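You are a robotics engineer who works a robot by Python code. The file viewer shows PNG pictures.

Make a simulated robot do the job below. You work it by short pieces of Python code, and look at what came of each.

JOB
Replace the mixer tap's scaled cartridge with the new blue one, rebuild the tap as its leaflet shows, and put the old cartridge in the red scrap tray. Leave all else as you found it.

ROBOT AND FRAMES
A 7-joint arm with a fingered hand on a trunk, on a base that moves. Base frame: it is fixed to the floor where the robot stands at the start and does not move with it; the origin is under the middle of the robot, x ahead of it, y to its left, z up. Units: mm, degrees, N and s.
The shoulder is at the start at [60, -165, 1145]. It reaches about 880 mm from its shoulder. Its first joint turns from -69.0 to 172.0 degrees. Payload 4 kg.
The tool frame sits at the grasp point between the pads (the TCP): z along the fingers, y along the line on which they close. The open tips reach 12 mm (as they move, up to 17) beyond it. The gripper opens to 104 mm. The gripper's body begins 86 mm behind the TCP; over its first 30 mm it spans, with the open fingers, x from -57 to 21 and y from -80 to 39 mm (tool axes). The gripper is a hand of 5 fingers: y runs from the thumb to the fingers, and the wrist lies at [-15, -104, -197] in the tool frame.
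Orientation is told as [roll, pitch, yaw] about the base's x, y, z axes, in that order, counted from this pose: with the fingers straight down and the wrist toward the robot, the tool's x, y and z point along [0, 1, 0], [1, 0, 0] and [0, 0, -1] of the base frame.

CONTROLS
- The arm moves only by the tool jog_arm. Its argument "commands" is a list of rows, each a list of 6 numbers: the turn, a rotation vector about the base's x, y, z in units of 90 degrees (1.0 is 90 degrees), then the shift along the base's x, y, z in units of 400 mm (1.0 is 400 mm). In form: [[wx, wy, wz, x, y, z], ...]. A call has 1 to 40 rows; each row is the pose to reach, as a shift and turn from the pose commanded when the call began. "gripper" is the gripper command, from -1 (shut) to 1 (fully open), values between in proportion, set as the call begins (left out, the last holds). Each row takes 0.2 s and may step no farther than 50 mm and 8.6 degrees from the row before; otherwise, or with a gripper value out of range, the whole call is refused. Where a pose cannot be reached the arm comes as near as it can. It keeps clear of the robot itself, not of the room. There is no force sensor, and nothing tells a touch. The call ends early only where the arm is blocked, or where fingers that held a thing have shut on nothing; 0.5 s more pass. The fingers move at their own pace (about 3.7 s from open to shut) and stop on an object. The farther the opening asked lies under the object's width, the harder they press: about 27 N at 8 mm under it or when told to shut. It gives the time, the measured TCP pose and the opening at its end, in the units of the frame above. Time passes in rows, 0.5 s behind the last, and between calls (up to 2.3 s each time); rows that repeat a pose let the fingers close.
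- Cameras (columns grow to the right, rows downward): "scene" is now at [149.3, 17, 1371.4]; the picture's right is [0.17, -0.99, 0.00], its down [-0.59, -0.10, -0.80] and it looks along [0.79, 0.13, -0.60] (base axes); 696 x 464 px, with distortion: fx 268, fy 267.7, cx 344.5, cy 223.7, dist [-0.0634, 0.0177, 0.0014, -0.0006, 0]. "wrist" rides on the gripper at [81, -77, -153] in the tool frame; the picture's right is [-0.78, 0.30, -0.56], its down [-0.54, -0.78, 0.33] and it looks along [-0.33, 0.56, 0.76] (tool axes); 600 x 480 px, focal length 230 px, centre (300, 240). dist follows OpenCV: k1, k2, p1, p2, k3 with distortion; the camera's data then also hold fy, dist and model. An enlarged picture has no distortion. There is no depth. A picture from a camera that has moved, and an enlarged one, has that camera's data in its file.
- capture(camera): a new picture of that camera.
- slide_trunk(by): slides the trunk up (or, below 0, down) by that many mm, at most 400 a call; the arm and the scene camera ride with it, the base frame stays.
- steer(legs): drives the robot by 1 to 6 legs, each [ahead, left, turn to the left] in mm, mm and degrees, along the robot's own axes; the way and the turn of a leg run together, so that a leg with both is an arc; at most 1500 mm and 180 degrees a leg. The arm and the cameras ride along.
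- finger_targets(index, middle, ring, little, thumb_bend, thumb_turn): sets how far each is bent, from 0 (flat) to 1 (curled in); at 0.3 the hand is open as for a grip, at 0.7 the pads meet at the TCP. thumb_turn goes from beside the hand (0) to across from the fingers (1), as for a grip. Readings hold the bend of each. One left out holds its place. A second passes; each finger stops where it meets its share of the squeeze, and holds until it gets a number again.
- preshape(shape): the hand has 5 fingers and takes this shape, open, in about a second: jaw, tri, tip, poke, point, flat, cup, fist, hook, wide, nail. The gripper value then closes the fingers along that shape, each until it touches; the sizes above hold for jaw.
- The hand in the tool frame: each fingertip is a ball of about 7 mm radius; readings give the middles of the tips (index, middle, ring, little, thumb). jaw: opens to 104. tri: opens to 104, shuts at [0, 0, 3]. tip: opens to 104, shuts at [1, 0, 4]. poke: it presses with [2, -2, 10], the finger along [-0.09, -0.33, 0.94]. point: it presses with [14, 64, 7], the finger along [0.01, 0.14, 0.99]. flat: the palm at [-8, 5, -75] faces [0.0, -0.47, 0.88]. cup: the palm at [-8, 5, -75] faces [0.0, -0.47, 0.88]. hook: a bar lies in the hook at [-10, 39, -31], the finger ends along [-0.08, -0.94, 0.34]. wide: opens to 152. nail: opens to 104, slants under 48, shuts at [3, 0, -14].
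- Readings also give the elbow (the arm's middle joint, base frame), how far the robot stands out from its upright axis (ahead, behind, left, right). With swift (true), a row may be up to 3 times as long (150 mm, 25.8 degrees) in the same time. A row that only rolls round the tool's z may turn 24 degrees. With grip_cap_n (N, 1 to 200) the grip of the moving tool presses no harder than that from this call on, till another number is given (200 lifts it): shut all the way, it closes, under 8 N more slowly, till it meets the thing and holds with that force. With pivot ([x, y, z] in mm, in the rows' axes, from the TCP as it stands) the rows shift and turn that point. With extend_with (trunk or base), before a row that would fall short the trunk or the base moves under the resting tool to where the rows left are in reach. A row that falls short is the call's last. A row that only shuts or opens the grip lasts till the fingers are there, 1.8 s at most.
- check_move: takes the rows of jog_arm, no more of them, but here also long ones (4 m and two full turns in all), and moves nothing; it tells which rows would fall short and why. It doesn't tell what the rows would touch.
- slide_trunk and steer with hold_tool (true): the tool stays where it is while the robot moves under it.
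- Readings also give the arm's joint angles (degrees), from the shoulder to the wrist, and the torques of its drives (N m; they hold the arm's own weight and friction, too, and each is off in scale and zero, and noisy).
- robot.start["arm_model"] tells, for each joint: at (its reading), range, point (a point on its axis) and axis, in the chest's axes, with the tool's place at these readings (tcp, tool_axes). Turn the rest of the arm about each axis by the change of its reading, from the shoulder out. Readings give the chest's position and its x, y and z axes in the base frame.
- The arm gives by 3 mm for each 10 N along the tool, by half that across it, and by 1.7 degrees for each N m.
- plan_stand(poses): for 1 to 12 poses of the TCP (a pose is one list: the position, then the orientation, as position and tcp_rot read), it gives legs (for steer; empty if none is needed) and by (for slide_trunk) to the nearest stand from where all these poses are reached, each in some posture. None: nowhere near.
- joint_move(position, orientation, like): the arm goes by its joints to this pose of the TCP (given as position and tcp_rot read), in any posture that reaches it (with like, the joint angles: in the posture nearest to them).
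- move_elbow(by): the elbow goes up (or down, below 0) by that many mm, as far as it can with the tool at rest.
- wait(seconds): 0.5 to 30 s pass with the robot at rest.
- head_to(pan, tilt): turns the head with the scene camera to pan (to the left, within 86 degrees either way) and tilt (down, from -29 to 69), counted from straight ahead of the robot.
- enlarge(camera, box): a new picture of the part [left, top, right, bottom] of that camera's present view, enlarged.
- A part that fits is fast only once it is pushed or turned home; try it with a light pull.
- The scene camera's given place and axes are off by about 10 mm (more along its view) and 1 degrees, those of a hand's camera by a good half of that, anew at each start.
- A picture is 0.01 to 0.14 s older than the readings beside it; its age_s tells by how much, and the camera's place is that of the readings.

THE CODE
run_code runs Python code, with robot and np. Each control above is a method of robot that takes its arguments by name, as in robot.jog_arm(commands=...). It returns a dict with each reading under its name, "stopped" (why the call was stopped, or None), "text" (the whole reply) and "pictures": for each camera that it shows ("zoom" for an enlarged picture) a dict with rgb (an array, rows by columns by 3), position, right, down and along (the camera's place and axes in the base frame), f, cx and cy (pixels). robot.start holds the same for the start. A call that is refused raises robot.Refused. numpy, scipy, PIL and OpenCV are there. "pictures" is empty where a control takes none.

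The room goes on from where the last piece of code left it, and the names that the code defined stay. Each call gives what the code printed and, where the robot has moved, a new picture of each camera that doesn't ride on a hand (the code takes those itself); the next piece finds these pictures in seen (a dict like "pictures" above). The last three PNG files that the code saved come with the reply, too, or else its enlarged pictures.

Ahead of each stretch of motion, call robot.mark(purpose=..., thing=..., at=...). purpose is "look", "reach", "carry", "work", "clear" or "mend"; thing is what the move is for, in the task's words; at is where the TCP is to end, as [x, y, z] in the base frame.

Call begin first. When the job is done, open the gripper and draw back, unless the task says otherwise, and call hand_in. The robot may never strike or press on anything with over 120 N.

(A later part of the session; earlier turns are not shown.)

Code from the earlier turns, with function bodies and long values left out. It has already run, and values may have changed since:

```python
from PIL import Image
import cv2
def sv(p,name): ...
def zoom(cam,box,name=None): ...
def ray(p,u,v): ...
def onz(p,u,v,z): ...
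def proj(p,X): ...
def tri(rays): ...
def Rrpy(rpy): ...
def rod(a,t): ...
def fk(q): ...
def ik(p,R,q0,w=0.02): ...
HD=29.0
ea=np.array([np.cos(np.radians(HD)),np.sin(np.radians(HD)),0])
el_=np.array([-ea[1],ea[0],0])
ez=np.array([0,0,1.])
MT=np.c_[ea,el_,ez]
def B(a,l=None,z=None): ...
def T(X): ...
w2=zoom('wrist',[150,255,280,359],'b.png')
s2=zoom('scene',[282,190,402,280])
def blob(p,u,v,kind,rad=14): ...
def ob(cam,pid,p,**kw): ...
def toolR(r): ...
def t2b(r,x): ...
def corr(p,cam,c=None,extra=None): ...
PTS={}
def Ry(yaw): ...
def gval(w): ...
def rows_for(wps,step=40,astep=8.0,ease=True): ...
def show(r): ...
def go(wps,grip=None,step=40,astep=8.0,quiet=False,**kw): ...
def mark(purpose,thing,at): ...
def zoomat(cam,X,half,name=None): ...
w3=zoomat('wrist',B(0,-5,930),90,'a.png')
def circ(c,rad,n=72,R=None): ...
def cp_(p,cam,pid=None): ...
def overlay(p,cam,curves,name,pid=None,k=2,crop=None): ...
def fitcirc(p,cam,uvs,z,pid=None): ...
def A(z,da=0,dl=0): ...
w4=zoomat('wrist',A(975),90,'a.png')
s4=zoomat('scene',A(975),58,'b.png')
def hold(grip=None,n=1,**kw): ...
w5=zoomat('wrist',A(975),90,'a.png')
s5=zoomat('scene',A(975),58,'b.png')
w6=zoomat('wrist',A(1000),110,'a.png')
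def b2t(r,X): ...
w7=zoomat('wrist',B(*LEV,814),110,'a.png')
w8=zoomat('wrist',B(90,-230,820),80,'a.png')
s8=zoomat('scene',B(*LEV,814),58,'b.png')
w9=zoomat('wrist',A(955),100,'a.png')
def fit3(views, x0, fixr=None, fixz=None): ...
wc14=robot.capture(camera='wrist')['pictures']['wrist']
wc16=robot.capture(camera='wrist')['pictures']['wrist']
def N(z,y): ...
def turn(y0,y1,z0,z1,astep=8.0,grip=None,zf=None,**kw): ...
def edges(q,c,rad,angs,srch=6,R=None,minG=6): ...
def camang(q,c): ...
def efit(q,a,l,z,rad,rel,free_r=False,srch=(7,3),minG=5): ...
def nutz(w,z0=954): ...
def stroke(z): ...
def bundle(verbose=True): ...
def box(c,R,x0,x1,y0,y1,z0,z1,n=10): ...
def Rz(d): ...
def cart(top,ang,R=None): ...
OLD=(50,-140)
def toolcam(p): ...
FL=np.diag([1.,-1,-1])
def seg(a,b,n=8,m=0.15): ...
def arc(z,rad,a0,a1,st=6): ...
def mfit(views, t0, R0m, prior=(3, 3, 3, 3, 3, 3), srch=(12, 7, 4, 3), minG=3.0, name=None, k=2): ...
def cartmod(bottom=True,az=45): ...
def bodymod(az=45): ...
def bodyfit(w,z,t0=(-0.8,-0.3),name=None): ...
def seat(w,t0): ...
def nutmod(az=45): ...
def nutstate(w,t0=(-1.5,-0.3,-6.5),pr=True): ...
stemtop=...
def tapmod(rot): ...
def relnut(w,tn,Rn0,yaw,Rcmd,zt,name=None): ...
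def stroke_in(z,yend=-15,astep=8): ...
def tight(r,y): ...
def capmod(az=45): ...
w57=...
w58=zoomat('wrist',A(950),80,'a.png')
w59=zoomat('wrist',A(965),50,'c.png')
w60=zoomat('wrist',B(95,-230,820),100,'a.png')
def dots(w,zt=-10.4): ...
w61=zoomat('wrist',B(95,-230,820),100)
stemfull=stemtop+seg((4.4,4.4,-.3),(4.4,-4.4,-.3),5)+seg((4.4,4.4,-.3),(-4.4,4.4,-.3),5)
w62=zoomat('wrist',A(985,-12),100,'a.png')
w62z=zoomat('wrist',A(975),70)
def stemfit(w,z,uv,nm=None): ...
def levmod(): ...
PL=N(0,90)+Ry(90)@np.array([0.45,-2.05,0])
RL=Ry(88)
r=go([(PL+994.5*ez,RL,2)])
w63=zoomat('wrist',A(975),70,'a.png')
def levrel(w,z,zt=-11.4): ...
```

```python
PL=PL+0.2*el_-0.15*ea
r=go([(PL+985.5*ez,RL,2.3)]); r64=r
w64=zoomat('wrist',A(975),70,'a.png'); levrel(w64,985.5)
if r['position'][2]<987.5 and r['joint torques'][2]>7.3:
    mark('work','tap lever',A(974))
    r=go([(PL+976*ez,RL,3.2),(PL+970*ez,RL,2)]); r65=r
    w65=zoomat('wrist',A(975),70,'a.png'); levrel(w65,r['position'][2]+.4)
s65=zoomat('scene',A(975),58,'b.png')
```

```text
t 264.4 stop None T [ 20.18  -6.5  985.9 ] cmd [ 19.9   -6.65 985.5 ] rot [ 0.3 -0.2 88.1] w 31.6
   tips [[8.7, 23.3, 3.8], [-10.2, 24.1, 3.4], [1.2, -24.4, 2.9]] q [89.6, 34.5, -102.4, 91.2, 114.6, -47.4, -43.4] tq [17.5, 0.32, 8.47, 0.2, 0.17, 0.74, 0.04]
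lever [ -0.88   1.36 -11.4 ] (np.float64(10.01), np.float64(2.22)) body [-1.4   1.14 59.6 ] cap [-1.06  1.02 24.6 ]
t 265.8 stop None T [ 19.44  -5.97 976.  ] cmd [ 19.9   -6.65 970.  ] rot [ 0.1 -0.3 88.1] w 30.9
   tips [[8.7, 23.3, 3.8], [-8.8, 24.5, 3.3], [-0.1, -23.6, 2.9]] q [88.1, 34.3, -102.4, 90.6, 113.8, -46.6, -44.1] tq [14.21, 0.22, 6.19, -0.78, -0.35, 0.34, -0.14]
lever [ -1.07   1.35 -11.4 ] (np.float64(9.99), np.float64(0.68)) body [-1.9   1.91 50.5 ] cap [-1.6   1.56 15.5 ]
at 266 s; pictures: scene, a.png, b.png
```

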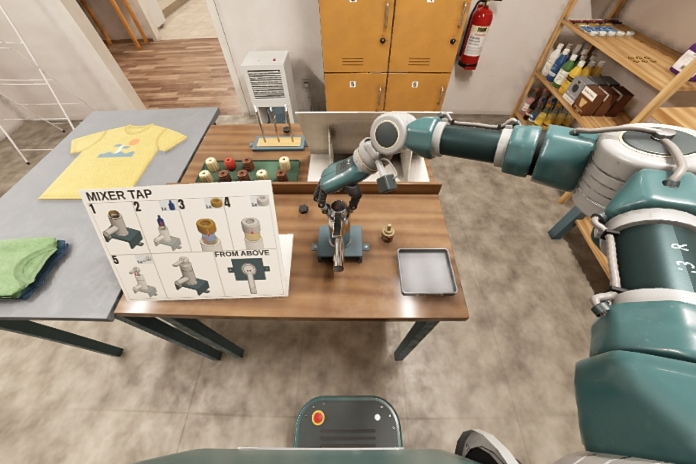

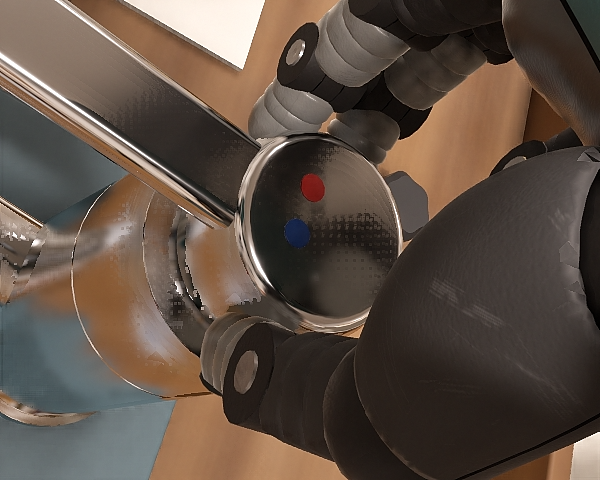

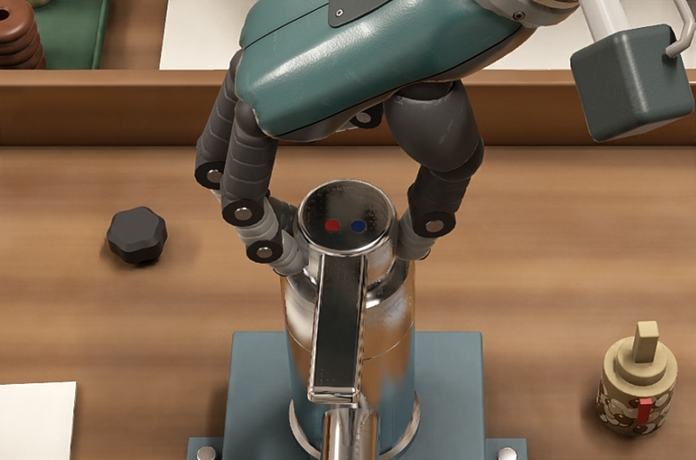

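```python
r=go([(PL+977.8*ez,RL,4)]); r66=r
w66=zoomat('wrist',A(975),70,'a.png'); levrel(w66,976.4); s66=zoomat('scene',A(975),58,'b.png')
```

```text
t 266.6 stop None T [ 19.75  -6.03 977.3 ] cmd [ 19.9   -6.65 977.8 ] rot [ 0.2 -0.2 88. ] w 31.0
   tips [[8.7, 23.3, 3.8], [-8.8, 24.5, 3.3], [-0.1, -23.6, 2.9]] q [88.4, 34.3, -102.2, 90.8, 113.8, -47.0, -43.7] tq [18.5, 0.89, 9.17, 0.06, 0.19, 0.74, 0.04]
lever [ -0.69   1.02 -11.4 ] (np.float64(10.0), np.float64(0.7)) body [-1.15  1.05 50.5 ] cap [-0.91  0.78 15.5 ]
at 267 s; pictures: scene, a.png, b.png
```

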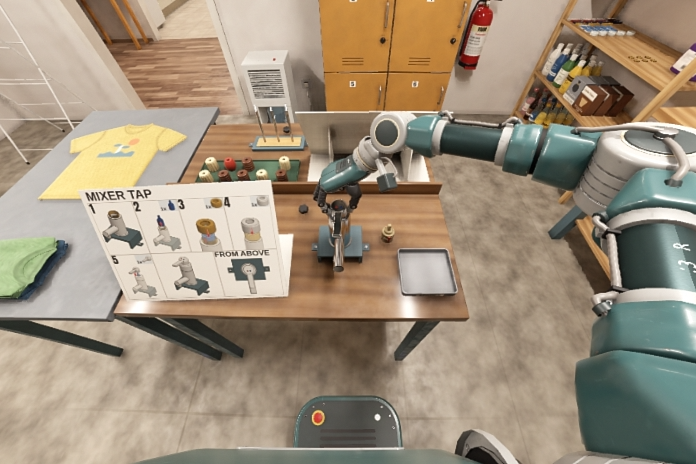

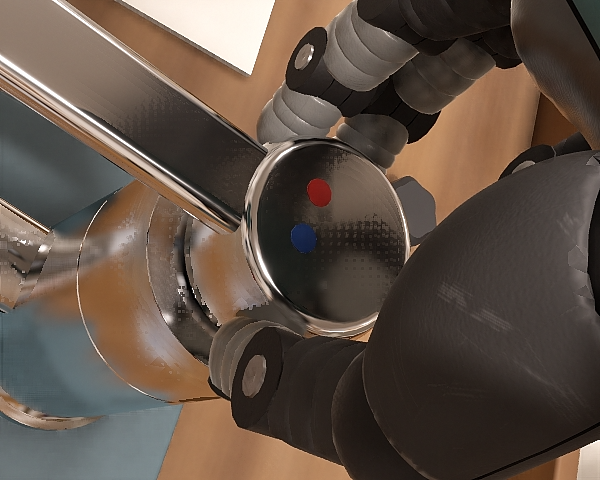

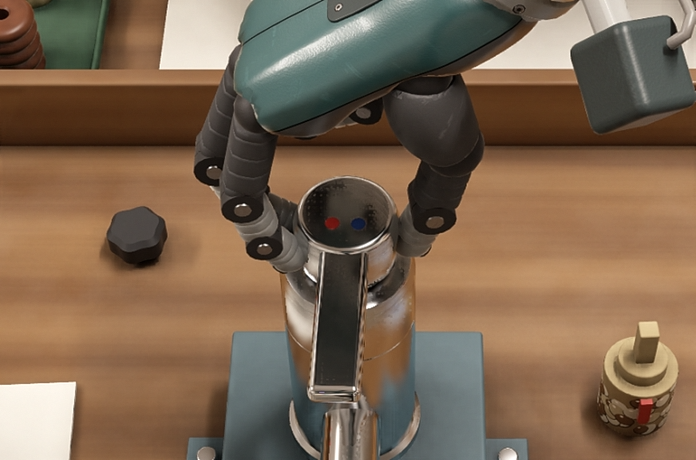

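```python
r=go([(PL+979.2*ez,RL,4)]); r67=r
w67=zoomat('wrist',A(975),70,'a.png'); levrel(w67,976.4); s67=zoomat('scene',A(975),58,'b.png')
for s in (s65,s66,s67): print(blob(s,332,224,'r',12),s['cx'],s['cy'])
```

```text
t 267.0 stop None T [ 19.65  -5.18 979.4 ] cmd [ 19.9   -6.65 979.2 ] rot [ 0.2 -0.3 88. ] w 31.0
   tips [[8.7, 23.3, 3.8], [-8.8, 24.5, 3.3], [-0.1, -23.6, 2.9]] q [88.6, 34.4, -102.1, 91.0, 113.8, -47.1, -43.5] tq [18.06, 0.65, 9.2, -0.06, 0.37, 0.66, 0.0]
lever [ -0.69   0.97 -11.4 ] (np.float64(10.0), np.float64(0.55)) body [-0.61  0.24 50.5 ] cap [-0.24 -0.   15.5 ]
(np.float64(331.6378136200717), np.float64(225.05931899641578)) 380.6 320.9
(np.float64(331.6576310610127), np.float64(222.79262837716945)) 380.6 320.9
(np.float64(331.0924501777888), np.float64(219.3377160340693)) 380.6 320.9
at 267 s; pictures: scene, a.png, b.png
```

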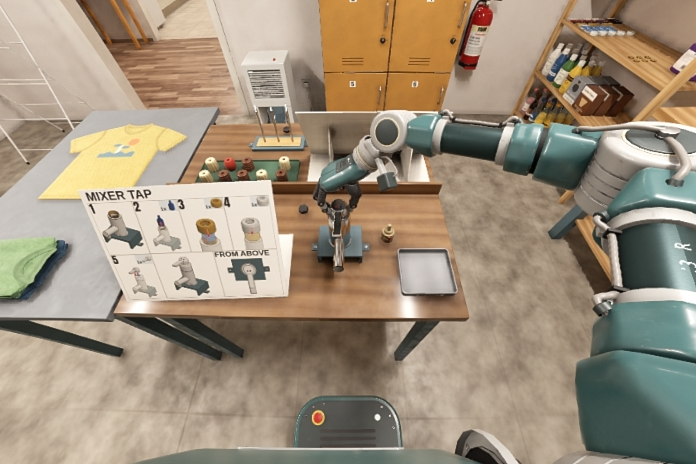

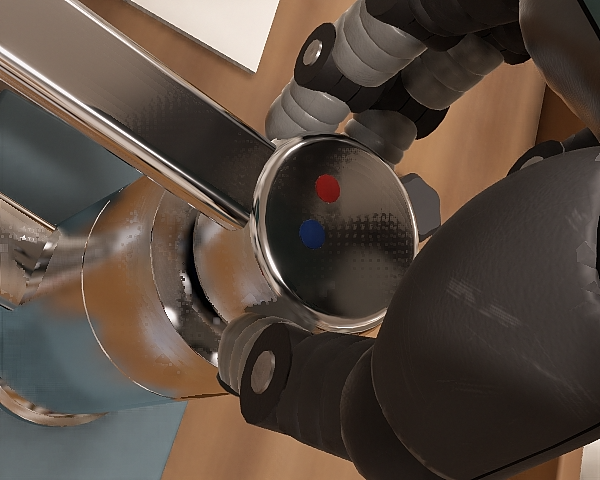

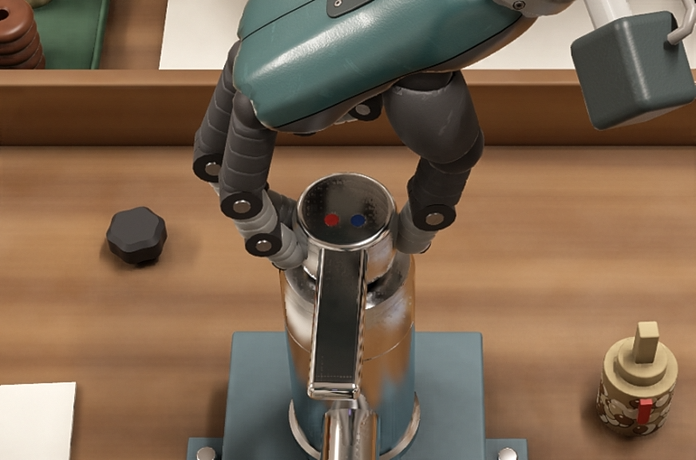

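```python
def lever3d(w,s,z,yaw,us,zt):
    # tie both cameras to the tap's seam (z 925.5), then triangulate the dots
    q=toolcam(w); b=bodyfit(w,z)[0]; Rt=Ry(yaw); Pt=A(925.5)-Rt@b
    d=dots(w,zt)[0]; o1=Pt+Rt@q['position']; d1=Rt@(d-q['position']); d1/=np.linalg.norm(d1)
    qs=corr(s,'s'); f=mfit([(qs,arc(0,27.2,25,75,4)+arc(0,27.2,-75,-35,4)+arc(-81.3,30,40,100,4)+arc(-81.3,30,-100,-40,4))],A(925.5),Rz(HD+180),prior=(4,4,.02,.02,.02,.02),srch=(8,5,3))
    qs=dict(qs); qs['position']=qs['position']-(f[0]-A(925.5))
    uv=(np.array(blob(s,*us,'r',12))+np.array(blob(s,us[0]+27,us[1],'b',12)))/2
    X,e=tri([(o1,d1),ray(qs,*uv)]); print(T(X),e,T(f[0]),f[3:])
lever3d(w4,s4,976.6,90,(335,222),-10.4); lever3d(w5,s5,976.6,90,(334,221),-10.4)
lever3d(w65,s65,975.5,88,(332,225),-11.4); lever3d(w66,s66,977,88,(332,223),-11.4); lever3d(w67,s67,979,88,(331,219),-11.4)
```

```text
[ 14.85  -4.92 986.45] [0.4, 0.4] [ 21.63  -4.63 925.5 ] (39, 0.17)
[ 15.03  -4.61 986.58] [0.4, 0.4] [ 21.59  -4.68 925.5 ] (40, 0.21)
[ 14.71  -5.47 986.92] [0.4, 0.4] [ 21.63  -4.62 925.5 ] (42, 0.31)
[ 15.14  -5.45 987.86] [0.2, 0.2] [ 21.56  -4.74 925.5 ] (42, 0.34)
[ 14.52  -5.51 990.9 ] [0.3, 0.3] [ 21.62  -4.64 925.5 ] (43, 0.32)
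at 267 s; pictures: none, as the robot has not moved
```

```python
mark('mend','tap lever',A(974))
r=go([(PL+997*ez,RL,6)]); r68=r
w68=zoomat('wrist',A(975),70,'a.png'); levrel(w68,997.4)
```

```text
t 268.0 stop None T [ 20.42  -7.09 997.2 ] cmd [ 19.9   -6.65 997.  ] rot [ 0.1 -0.3 88. ] w 30.9
   tips [[8.7, 23.3, 3.8], [-8.8, 24.5, 3.3], [-0.1, -23.6, 2.9]] q [91.5, 34.6, -102.9, 91.6, 115.8, -47.8, -43.1] tq [16.77, -0.91, 8.8, 0.05, 0.56, 0.58, 0.05]
lever [ -0.84   0.73 -11.4 ] (np.float64(10.01), np.float64(-0.55)) body [-0.27  1.5  71.5 ] cap [-0.01  1.54 36.5 ]
at 268 s; pictures: scene, a.png
```

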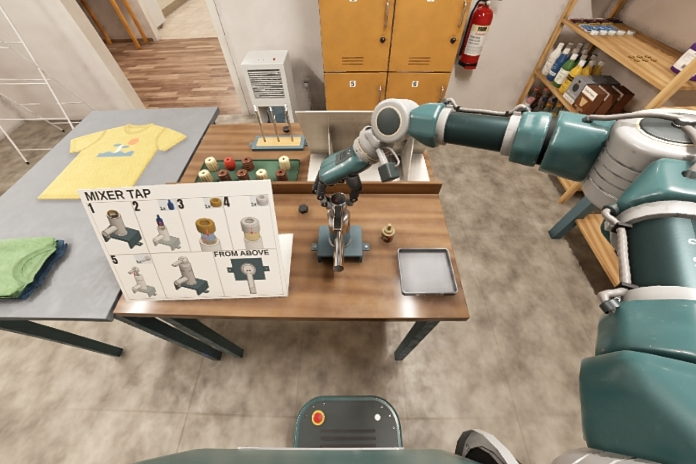

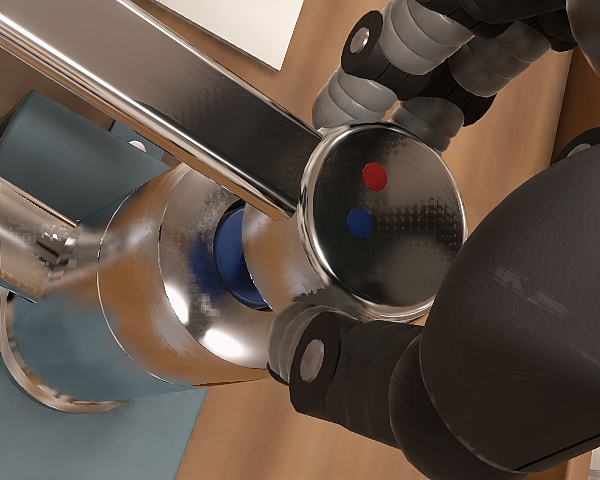

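```python
PL=PL+0.6*el_-0.2*ea; RL=Ry(87.3)
r=go([(PL+993.8*ez,RL,2)]); w69=zoomat('wrist',A(975),70); levrel(w69,994.2)
dl=dots(w69,-11.4)[0][:2]-[5.85,0]; e=bodyfit(w69,993.8)[0][:2]+[0.5,-0.1]-dl; print('err',e)
assert np.abs(e).max()<1.3
PL=PL+RL@np.r_[0.7*e,0]
r=go([(PL+985.5*ez,RL,2.3)]); w70=zoomat('wrist',A(975),70,'a.png'); levrel(w70,985.9)
if r['position'][2]<987.5 and r['joint torques'][2]>7.3:
    r=go([(PL+976*ez,RL,3.2),(PL+965.5*ez,RL,2.2),(PL+965.5*ez,RL)]); r71=r
    w71=zoomat('wrist',A(975),70,'a.png'); levrel(w71,976.4); s71=zoomat('scene',A(975),58,'b.png'); lever3d(w71,s71,975,87.3,(332,226),-11.4); print(blob(s71,332,226,'r',12),s71['cx'],s71['cy'])
```

```text
t 268.9 stop None T [ 19.35  -5.93 993.5 ] cmd [ 19.7   -6.05 993.8 ] rot [ 0.2 -0.2 87.5] w 31.0
   tips [[8.7, 23.3, 3.8], [-9.0, 23.8, 3.9], [-0.1, -23.6, 2.9]] q [91.3, 34.7, -103.1, 92.0, 115.3, -47.2, -42.4] tq [17.69, 0.01, 8.69, 0.35, 0.46, 0.7, 0.09]
lever [ -0.77   0.74 -11.4 ] (np.float64(10.01), np.float64(0.18)) body [-1.53  0.78 68.3 ] cap [-1.15  0.95 33.3 ]
err [-0.26 -0.06]
t 270.2 stop None T [ 20.6   -5.13 985.8 ] cmd [ 19.88  -6.1  985.5 ] rot [ 0.2 -0.3 87.5] w 30.9
   tips [[8.7, 23.3, 3.8], [-8.8, 24.4, 4.2], [1.6, -24.2, 3.8]] q [90.3, 34.5, -103.1, 91.5, 114.9, -46.7, -42.9] tq [17.06, -0.61, 8.8, -0.09, 0.42, 0.69, 0.01]
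lever [ -0.75   1.08 -11.4 ] (np.float64(9.95), np.float64(1.89)) body [-1.32  1.41 60.  ] cap [-0.94  1.05 25.  ]
t 272.1 stop None T [ 20.35  -6.6  973.4 ] cmd [ 19.88  -6.1  965.5 ] rot [-0.2 -0.2 87.3] w 30.6
   tips [[8.9, 22.2, 2.7], [-9.7, 22.8, 3.1], [1.6, -24.2, 3.8]] q [88.7, 34.0, -103.1, 90.6, 113.9, -45.9, -43.5] tq [11.43, -0.4, 3.61, -1.37, -0.91, 0.31, -0.25]
lever [ -1.53   1.23 -11.4 ] (np.float64(10.04), np.float64(1.62)) body [-1.64  1.66 50.5 ] cap [-1.5  1.3 15.5]
[ 15.58  -5.23 986.4 ] [0.4, 0.4] [ 21.56  -4.75 925.5 ] (42, 0.31)
(np.float64(336.2885268160217), np.float64(225.37484240131897)) 386.6 327.1
at 272 s; pictures: scene, a.png, b.png
```

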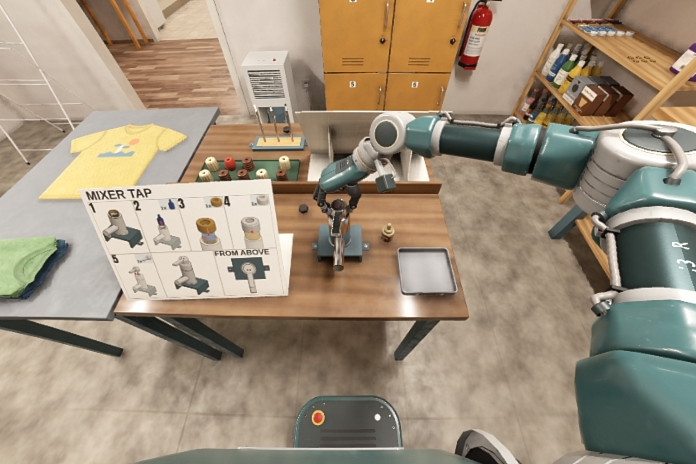

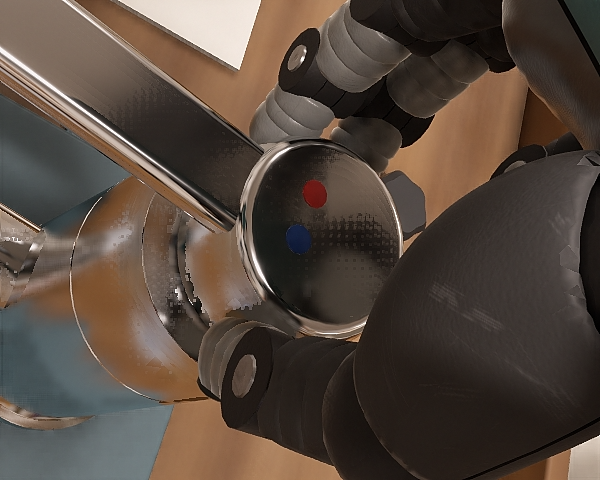

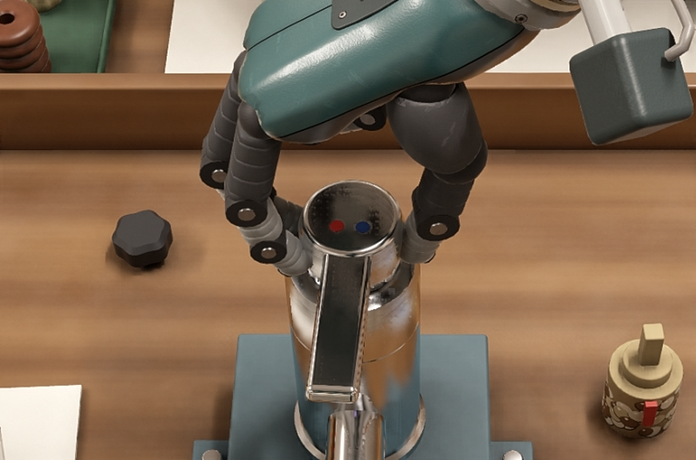

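```python
mark('work','tap lever',A(976))
r=go([(PL+973*ez,RL,4),(PL+976.3*ez,RL,1.7)]); r72=r
w72=zoomat('wrist',A(975),70,'a.png'); levrel(w72,976.4); s72=zoomat('scene',A(975),58,'b.png'); u0=(s72['cx']-49.5,s72['cy']-99); lever3d(w72,s72,975,87.3,u0,-11.4); print(blob(s72,*u0,'r',12),s72['cx'],s72['cy'])
```

```text
t 273.0 stop None T [ 20.82  -6.17 976.1 ] cmd [ 19.88  -6.1  976.3 ] rot [ 0.3  0.1 87.4] w 30.5
   tips [[8.9, 22.2, 2.7], [-9.7, 22.8, 3.1], [0.8, -24.7, 3.5]] q [89.0, 34.1, -103.0, 90.9, 113.7, -46.4, -42.9] tq [18.36, 0.69, 9.18, -0.2, 0.11, 0.82, 0.01]
lever [ -1.01   0.7  -11.4 ] (np.float64(10.06), np.float64(2.01)) body [-1.7   1.52 50.5 ] cap [-1.3   1.12 15.5 ]
[ 15.84  -5.32 985.89] [0.2, 0.2] [ 21.63  -4.83 925.5 ] (42, 0.29)
(np.float64(332.1562621927429), np.float64(223.78560280920797)) 380.5 322.8
at 273 s; pictures: scene, a.png, b.png
```

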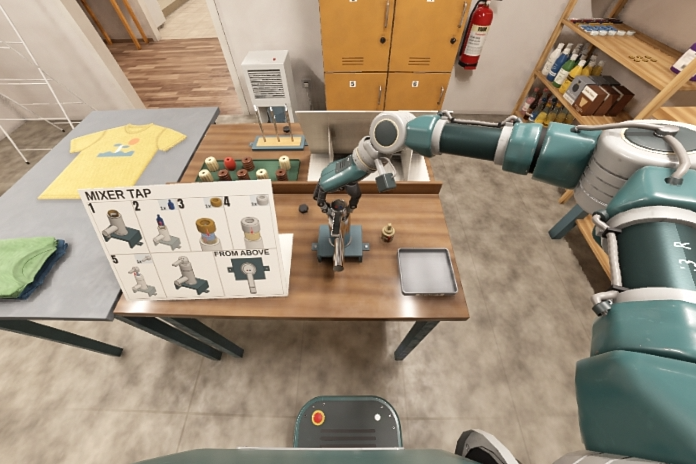

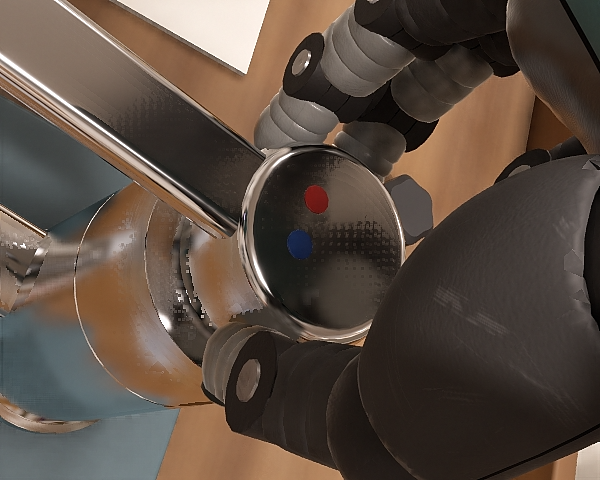

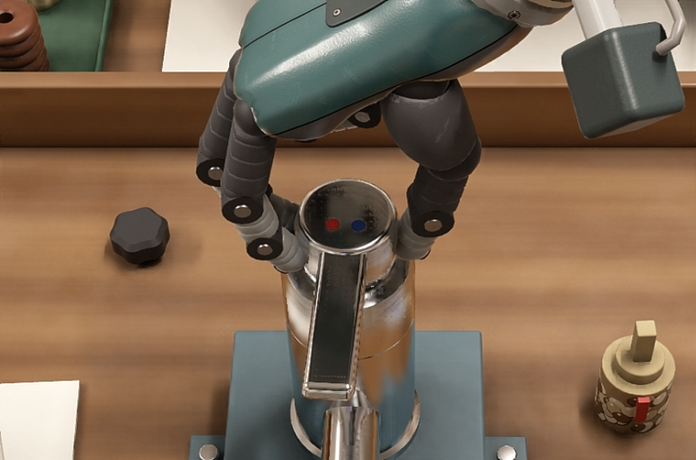

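```python
r=go([(PL+977.5*ez,RL,1.7)]); r73=r
w73=zoomat('wrist',A(975),70,'a.png'); levrel(w73,976.4); s73=zoomat('scene',A(975),58,'b.png'); u0=(s73['cx']-49,s73['cy']-99); lever3d(w73,s73,975,87.3,u0,-11.4); print(blob(s73,*u0,'r',12),s73['cx'],s73['cy'])
```

```text
t 273.5 stop None T [ 19.6   -5.49 978.  ] cmd [ 19.88  -6.1  977.5 ] rot [ 0.2  0.  87.4] w 30.5
   tips [[8.9, 22.2, 2.7], [-8.6, 24.0, 3.8], [1.1, -23.7, 2.9]] q [89.2, 34.3, -102.9, 91.2, 113.6, -46.4, -42.7] tq [18.18, 0.5, 9.23, -0.18, 0.27, 0.76, 0.0]
lever [ -0.94   0.68 -11.4 ] (np.float64(10.02), np.float64(1.67)) body [-0.83  0.73 50.5 ] cap [-0.77  0.36 15.5 ]
[ 15.53  -5.57 987.7 ] [0.1, 0.1] [ 21.55  -4.8  925.5 ] (44, 0.3)
(np.float64(331.907767925983), np.float64(221.4399575944487)) 380.5 322.8
at 273 s; pictures: scene, a.png, b.png
```

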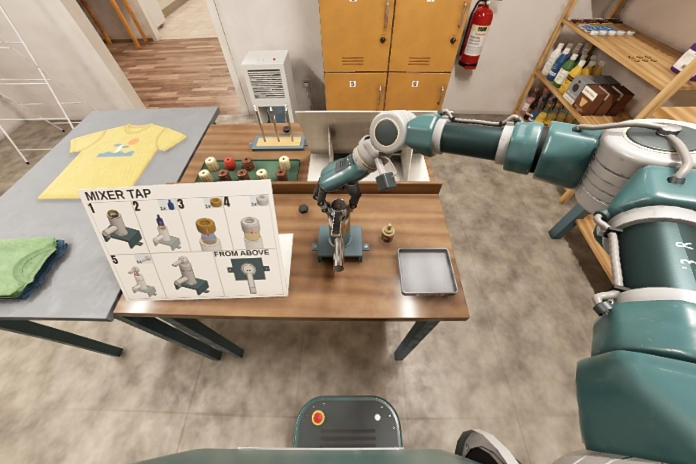

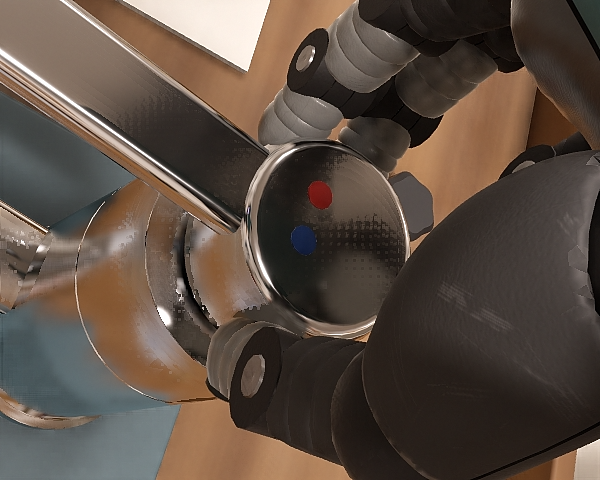

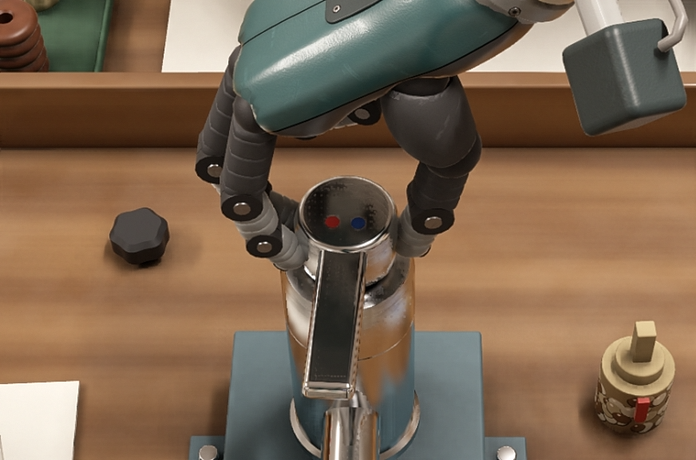

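```python
for nm,rs,dd in [('start',[ray(cp_(w2,'w',2),181,74),ray(cp_(w3,'w',3),180,98),ray(cp_(s2,'s',2),323,229)],(PTS['red']+PTS['blue'])/2),
                 ('table',[ray(cp_(w8,'w',8),102,93),ray(cp_(s8,'s',8),286,328)],(PTS['red2']+PTS['blue2'])/2)]:
    X,e=tri(rs); d=X-dd; print(nm,T(X),e,'len',np.linalg.norm(d[:2]).round(1),'dz',d[2].round(1))
w73w=zoomat('wrist',A(975,-25),110,'a.png')
im=Image.new('RGB',(1500,700))
for i,(s,c) in enumerate([(s2,(323,160)),(s8,(310,270)),(s73,(330,310))]):
    im.paste(Image.fromarray(s['rgb']).crop((c[0]-83,c[1]-117,c[0]+83,c[1]+116)).resize((498,699),Image.BICUBIC),(500*i,0))
im.save('b.png')
# the same view of the lever from the hand: at the start (not yet gripped), gripped, on the table, and now
def canon(w):
    k=600/w['f']; M=np.array([[k,0,450-k*w['cx']],[0,k,170-k*w['cy']]]); return cv2.warpAffine(np.ascontiguousarray(w['rgb']),M,(560,400),flags=cv2.INTER_CUBIC)[40:,150:]
Image.fromarray(np.concatenate([np.concatenate([canon(w) for w in ws],1) for ws in ([w4,w5,w6],[w7,w62,w73w])],0)).save('c.png')
```

```text
start [-64.27  -3.45 987.2 ] [0.4, 0.6, 0.3] len 79.0 dz 0.8
table [  38.25 -198.32  828.24] [0.5, 0.5] len 79.8 dz 5.0
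at 273 s; pictures: a.png, b.png, c.png
```

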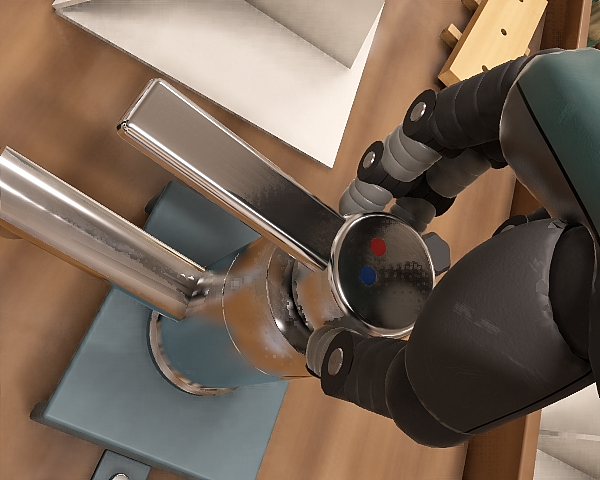

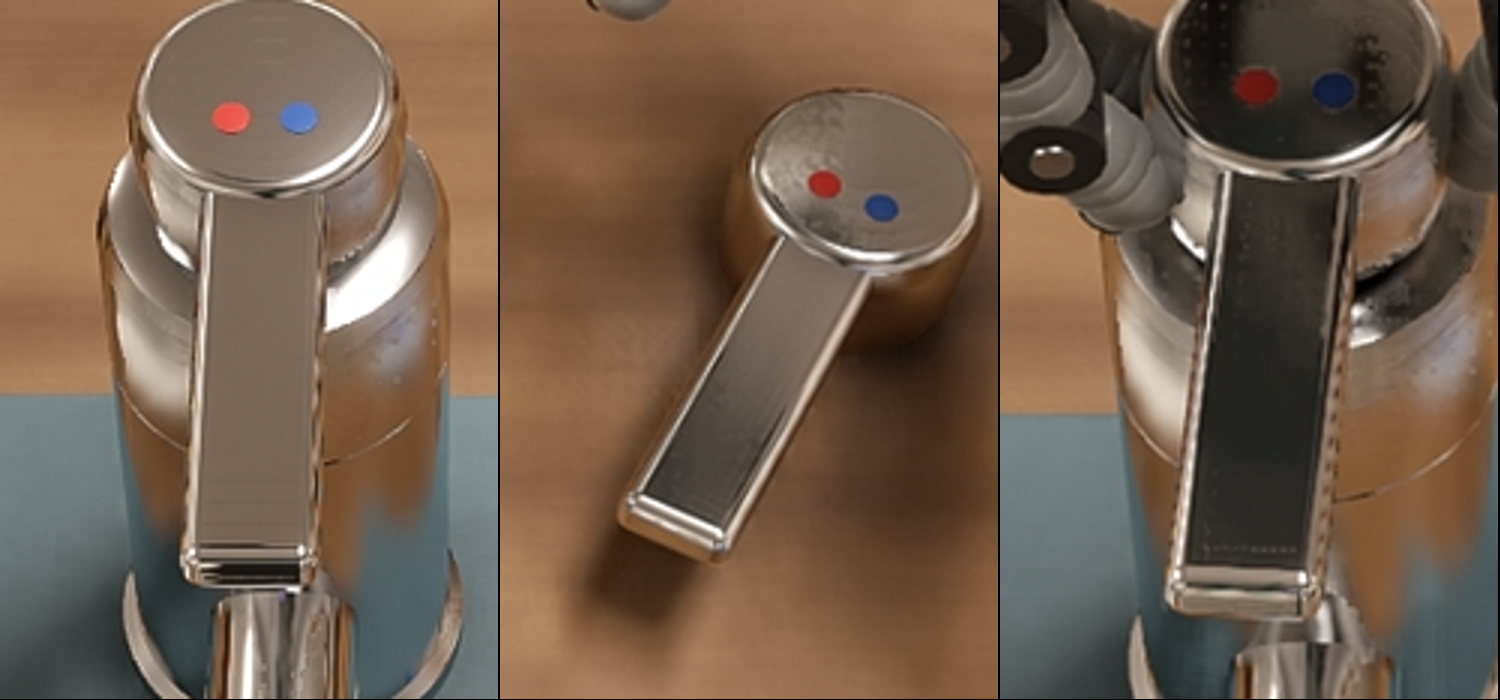

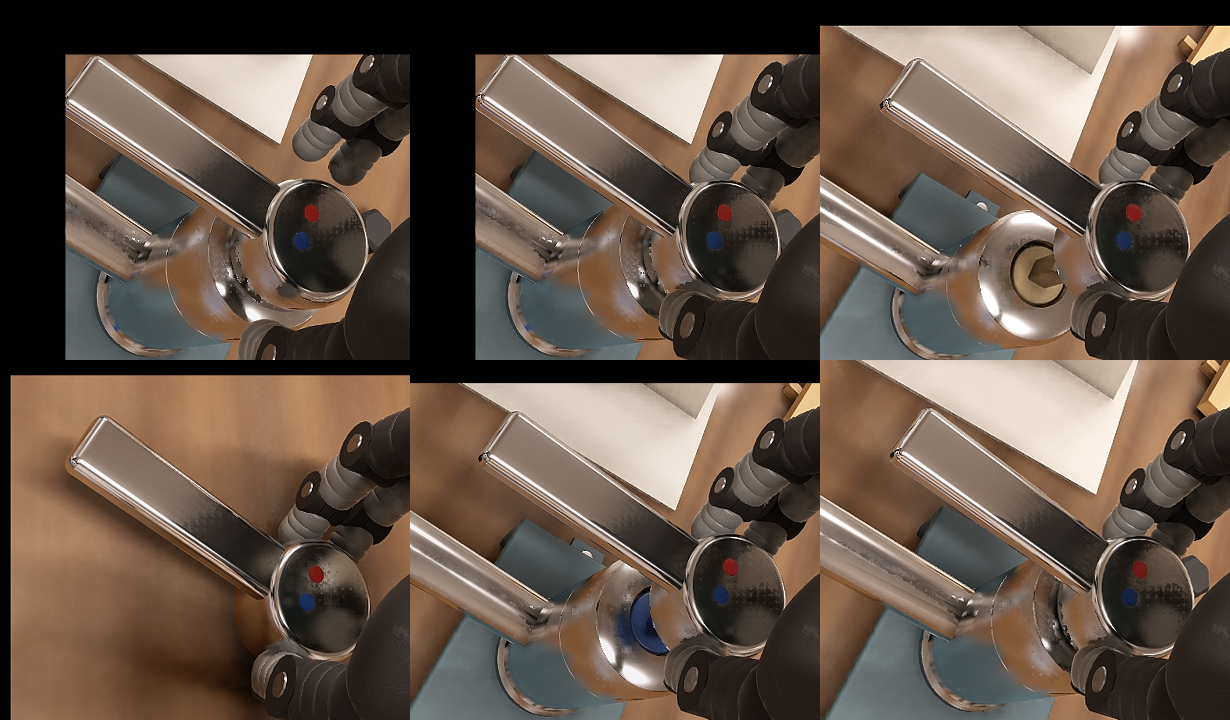

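```python
RL=Ry(90.3)
r=go([(PL+975.5*ez,RL),(PL+970*ez,RL,2)],astep=1.6); w74=zoomat('wrist',A(975),70); levrel(w74,976)
mark('clear','tap lever',A(1020))
r=go([(PL+974*ez,RL)],grip=gval(56),quiet=True)
r=go([(PL+1022*ez,RL,17)]); r75=r
w75=zoomat('wrist',A(965,-20),80,'a.png'); s75=zoomat('scene',A(975),58,'b.png'); u0=(s75['cx']-49,s75['cy']-96)
qw=toolcam(w75); 
def dots(w,zt=-10.4):
    q=toolcam(w); out=[]; sc=w['f']/np.linalg.norm(q['position']-[0,0,zt])/5.3
    for k,y in (('r',5),('b',-5)):
        u,v=proj(q,[5.7,y,zt])[0]
        for rad in (26,20,18): u,v=blob(w,u,v,k,int(rad*sc))
        out.append(onz(q,u,v,zt))
    d=out[0]-out[1]; return (out[0]+out[1])/2, round(np.linalg.norm(d),2), round(np.degrees(np.arctan2(-d[0],d[1])),2)
print(dots(w75,35.5)); lever3d(w75,s75,1022,90.3,u0,35.5)
```

```text
t 274.7 stop None T [ 20.7   -5.76 974.7 ] cmd [ 19.88  -6.1  970.  ] rot [ 0.2 -0.2 90.2] w 30.8
   tips [[8.9, 22.2, 2.7], [-8.6, 24.0, 3.8], [0.0, -23.2, 3.3]] q [87.7, 33.7, -101.4, 89.3, 115.2, -48.6, -47.2] tq [13.68, 0.91, 5.59, -0.41, -0.59, 0.49, -0.08]
lever [ -1.35   1.06 -11.4 ] (np.float64(10.02), np.float64(1.56)) body [-1.84  1.39 50.1 ] cap [-1.51  0.94 15.1 ]
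t 276.8 stop None T [  20.74   -6.92 1022.2 ] cmd [  19.88   -6.1  1022.  ] rot [ 0.3 -0.1 90.2] w 56.5
   tips [[8.9, 34.9, 4.2], [-8.3, 34.2, 3.6], [-0.2, -36.5, 3.4]] q [94.1, 34.5, -101.7, 91.4, 118.7, -51.6, -44.8] tq [17.26, -0.8, 8.52, -0.17, 0.58, 0.44, 0.01]
(array([ 5.55,  1.46, 35.5 ]), np.float64(10.0), np.float64(5.01))
[ 14.94  -5.06 985.94] [0.4, 0.4] [ 21.47  -4.65 925.5 ] (43, 0.33)
at 277 s; pictures: scene, a.png, b.png
```

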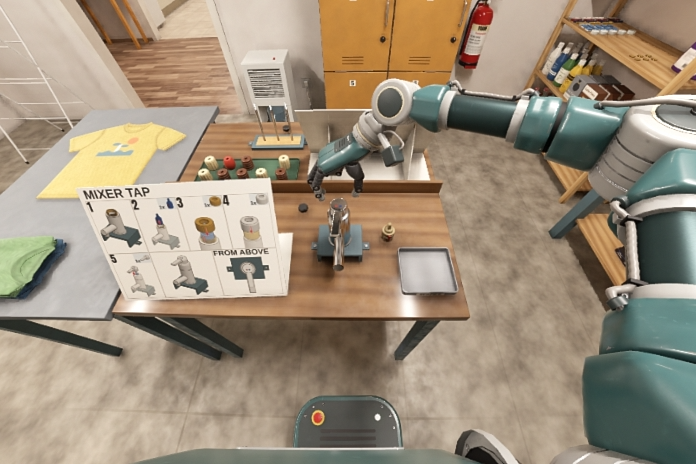

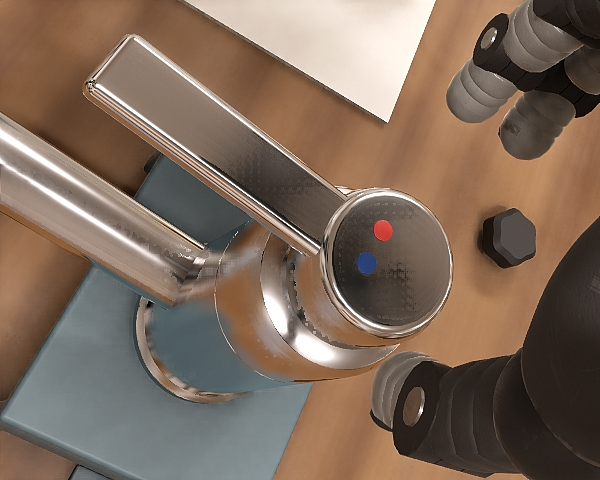

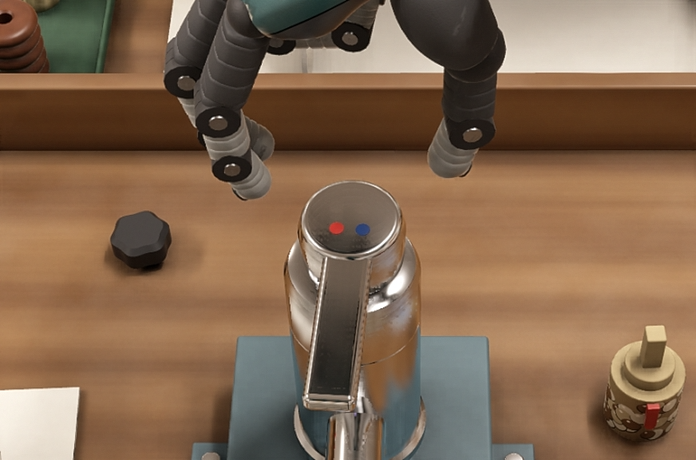

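```python
mark('reach','old cartridge',B(*OLD,830))
r=go([(B(33,-80,1020),Ry(90)),(B(47,-132,965),Ry(90)),(B(*OLD,895),Ry(90)),(B(*OLD,872),Ry(90),25),(B(*OLD,830),Ry(90),14)],grip=gval(50)); r76=r
w76=zoomat('wrist',B(*OLD,830),75,'a.png'); s76=zoomat('scene',A(925),58,'b.png')
t,R,a,n_,e=mfit([(toolcam(w76),cartmod())],[-1,0.5,-35.5],FL,prior=(3,3,3,.2,.2,3)); print(t,a,n_,e)
assert np.abs(t[:2]).max()<4
r=hold(-1)
```

```text
t 279.2 stop None T [  49.88 -139.58  830.  ] cmd [  50. -140.  830.] rot [ 0.3 -0.1 90.2] w 48.3
   tips [[7.7, 32.2, 3.9], [-10.0, 31.8, 4.2], [0.3, -33.4, 2.8]] q [71.3, 39.0, -99.6, 69.3, 124.1, -50.9, -79.9] tq [16.48, 1.85, 7.18, 1.38, 0.63, 0.21, 0.07]
[ -1.41   0.9  -34.81] [-0.02 -0.08 -2.53] 119 0.47
t 280.9 stop None T [  50.97 -141.33  830.4 ] cmd [  50. -140.  830.] rot [ 0.3 -0.1 90.2] w 23.9
   tips [[9.3, 18.4, 4.0], [-8.6, 18.5, 4.0], [0.7, -22.4, 3.3]] q [71.3, 39.1, -99.6, 69.4, 124.0, -50.8, -79.8] tq [16.1, 1.51, 7.06, 1.13, 0.62, 0.08, 0.03]
at 281 s; pictures: scene, a.png, b.png
```

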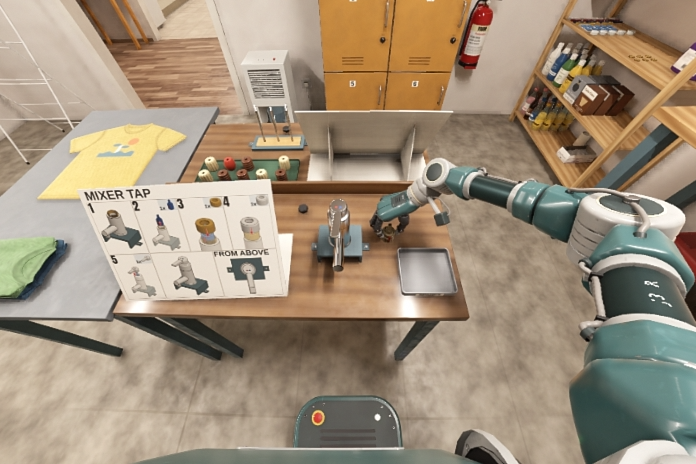

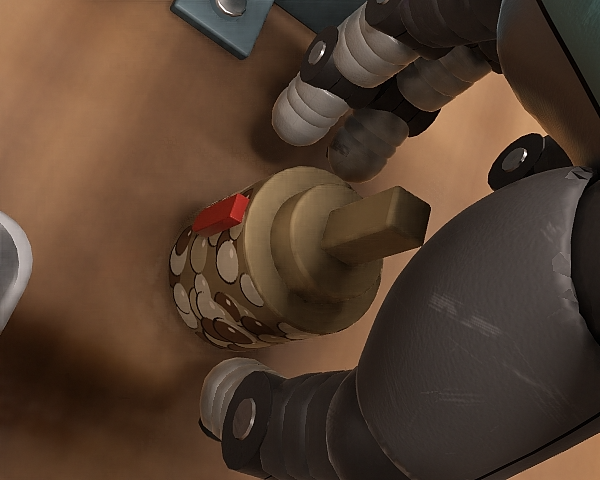

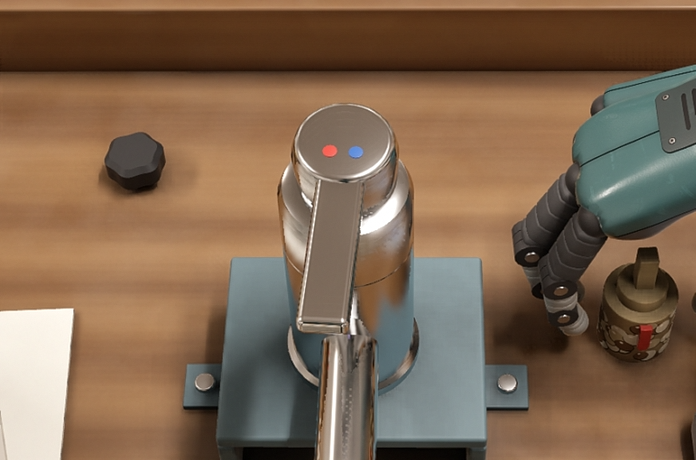

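```python
mark('carry','old cartridge',B(-110,-130,1020))
r=go([(B(*OLD,880),Ry(90),25),(B(20,-140,960),Ry(90)),(B(-110,-130,1020),Ry(90))])
mark('look','red scrap tray',B(-110,-130,1020))
r=robot.head_to(pan=86,tilt=25); print(r['text']); sc5=r['pictures']['scene']
```

```text
t 283.3 stop None T [-111.88 -130.06 1019.6 ] cmd [-110. -130. 1020.] rot [ 0.1 -0.1 90.1] w 21.4
   tips [[9.3, 18.4, 4.0], [-7.3, 18.5, 3.8], [0.0, -22.7, 2.9]] q [93.1, 65.1, -101.6, 121.3, 111.5, -52.6, -44.0] tq [10.8, -1.2, 7.51, 0.49, 0.6, 0.48, 0.02]
time_s: 285.3
position: [695.3, -19.9, 1019.3]
tcp_rot: [0.3, -0.1, 119.2]
width: 21.3
shape: tri
bend: [0.62, 0.61, 1.0, 1.0, 0.58, 1.0]
fingertips: [[9.3, 18.4, 4.0], [-8.5, 19.2, 4.2], [-24.6, -4.6, -65.7], [-37.2, -6.4, -70.8], [1.3, -23.1, 3.4]]
joint angles: [93.1, 65.1, -101.6, 121.2, 111.7, -52.7, -44.2]
joint torques: [11.1, -0.93, 7.56, 0.78, 0.51, 0.56, 0.06]
elbow: [712.7, -418.2, 1265.0]
trunk travel left (down, up): [-754.0, 156.0]
robot x, y, heading: [292.7, -116.3, 29.2]
stands out: [471.0, 240.0, 240.0, 539.0]
chest position: [296.6, -118.0, 1259.7]
chest axes: [[0.8749, 0.4843, -0.002], [-0.4843, 0.8749, 0.003], [0.0032, -0.0016, 1.0]]
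head pan, tilt: [85.9, 25.0]
Traceback (most recent call last):
  File "code86", line 5, in <module>
    r=robot.head_to(pan=86,tilt=25); print(r['text']); sc5=r['pictures']['scene']
                                                           ~~~~~~~~~~~~~^^^^^^^^^
KeyError: 'scene'
at 285 s; pictures: scene
```

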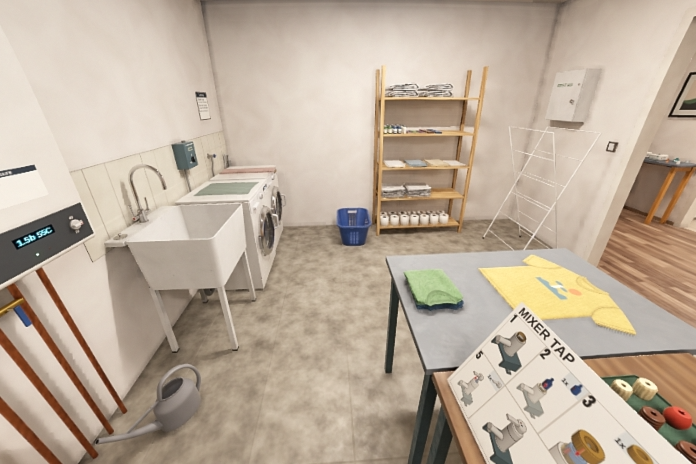

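```python
sc5=seen['scene']
zoom('scene',[100,130,310,270],'a.png'); zoom('scene',[330,60,560,250],'b.png'); sv(robot.capture(camera='wrist')['pictures']['wrist'],'c.png')
```

```text
at 285 s; pictures: a.png, b.png, c.png
```

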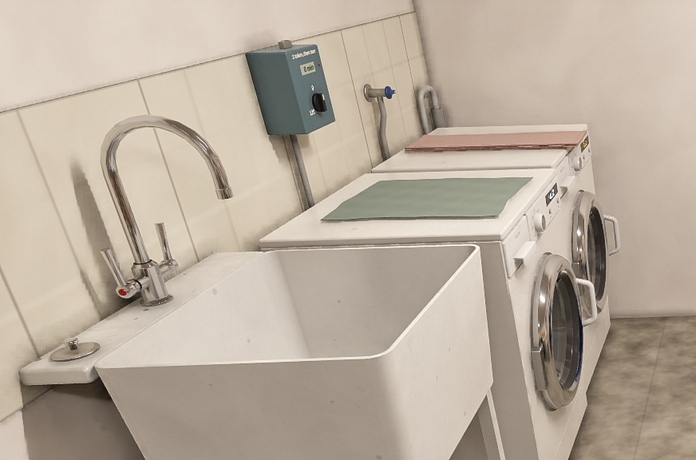

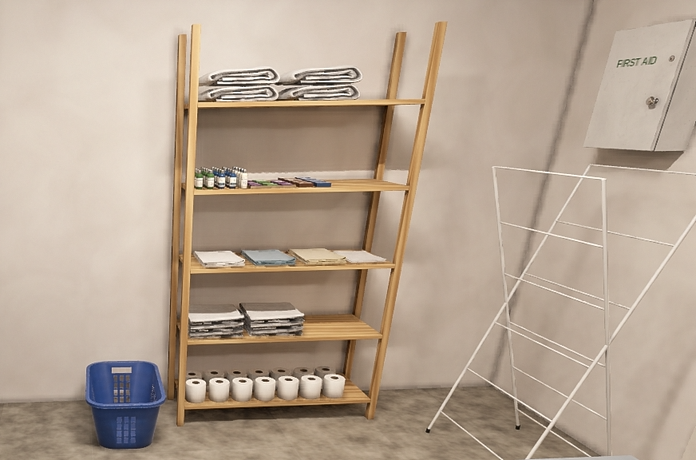

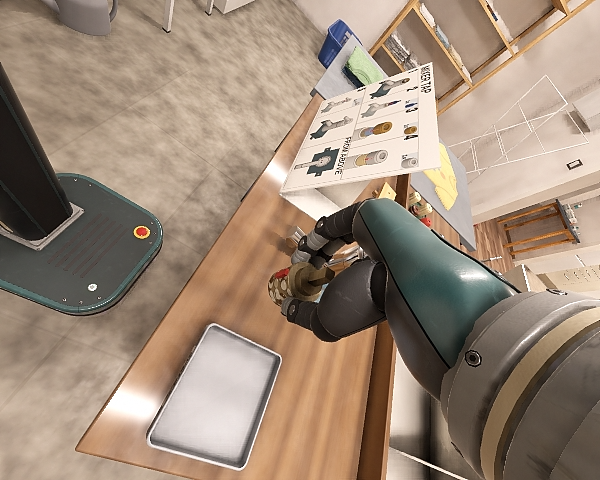

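```python
r=robot.move_elbow(by=-170); print(r['elbow'],r['stands out'],r['joint angles'],r['width'],T(r['elbow']))
r=robot.head_to(pan=-86,tilt=22)
```

```text
[712.7, -418.2, 1265.0] [472.0, 240.0, 240.0, 539.0] [93.1, 65.1, -101.5, 121.2, 111.7, -52.8, -44.2] 21.1 [-289.63 -486.82 1265.  ]
at 290 s; pictures: scene
```

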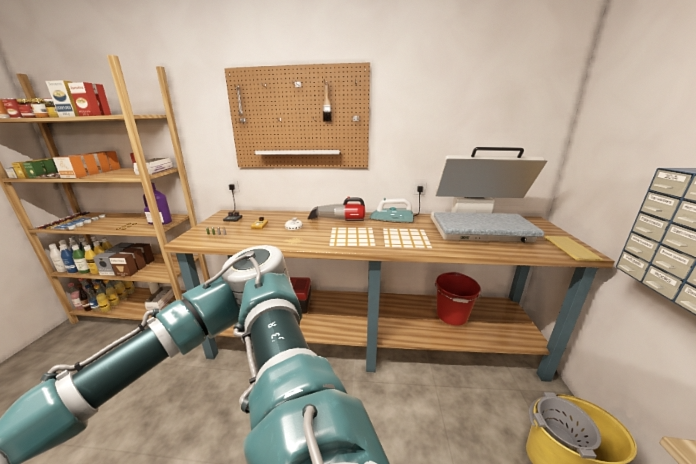

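```python
sc6=seen['scene']
zoom('scene',[560,360,696,464],'a.png'); zoom('scene',[160,180,620,330],'b.png')
q=corr(sc6,'s'); RB=np.array([292.7,-116.3,0])
def RF(X): return (np.array(X)-RB)@MT
for z in (400,600,750,900): print(z,RF(onz(q,660,440,z)))
print('wall foot',RF(onz(q,572,388,0)),'bucket',RF(onz(q,585,430,280)),'bench legs',RF(onz(q,548,380,0)),RF(onz(q,371,371,0)),RF(onz(q,210,358,0)))
q5=corr(sc5,'s'); print('left: wall',RF(onz(q5,125,413,0)),RF(onz(q5,92,457,0)),'can',RF(onz(q5,178,415,0)),'sink leg',RF(onz(q5,235,350,0)),'grey table',RF(onz(q5,427,371,780)),RF(onz(q5,386,257,780)))
Image.fromarray(np.concatenate([wc14['rgb'],wc16['rgb']],1)).save('c.png')
```

```text
400 [-1060.63  -782.61   400.  ]
600 [-859.16 -661.73  600.  ]
750 [-708.06 -571.06  750.  ]
900 [-556.97 -480.4   900.  ]
wall foot [-1222.09 -1280.16     0.  ] bucket [-904.36 -868.92  280.  ] bench legs [-1108.56 -1329.11     0.  ] [   -3.63 -1343.96     0.  ] [ 1094.51 -1358.66     0.  ]
left: wall [-1101.61  1025.59     0.  ] [-1122.8    829.95     0.  ] can [-800.67  999.65    0.  ] sink leg [-613.7  1416.14    0.  ] grey table [334.29 613.75 780.  ] [ 344.37 1262.18  780.  ]
at 290 s; pictures: a.png, b.png, c.png
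```

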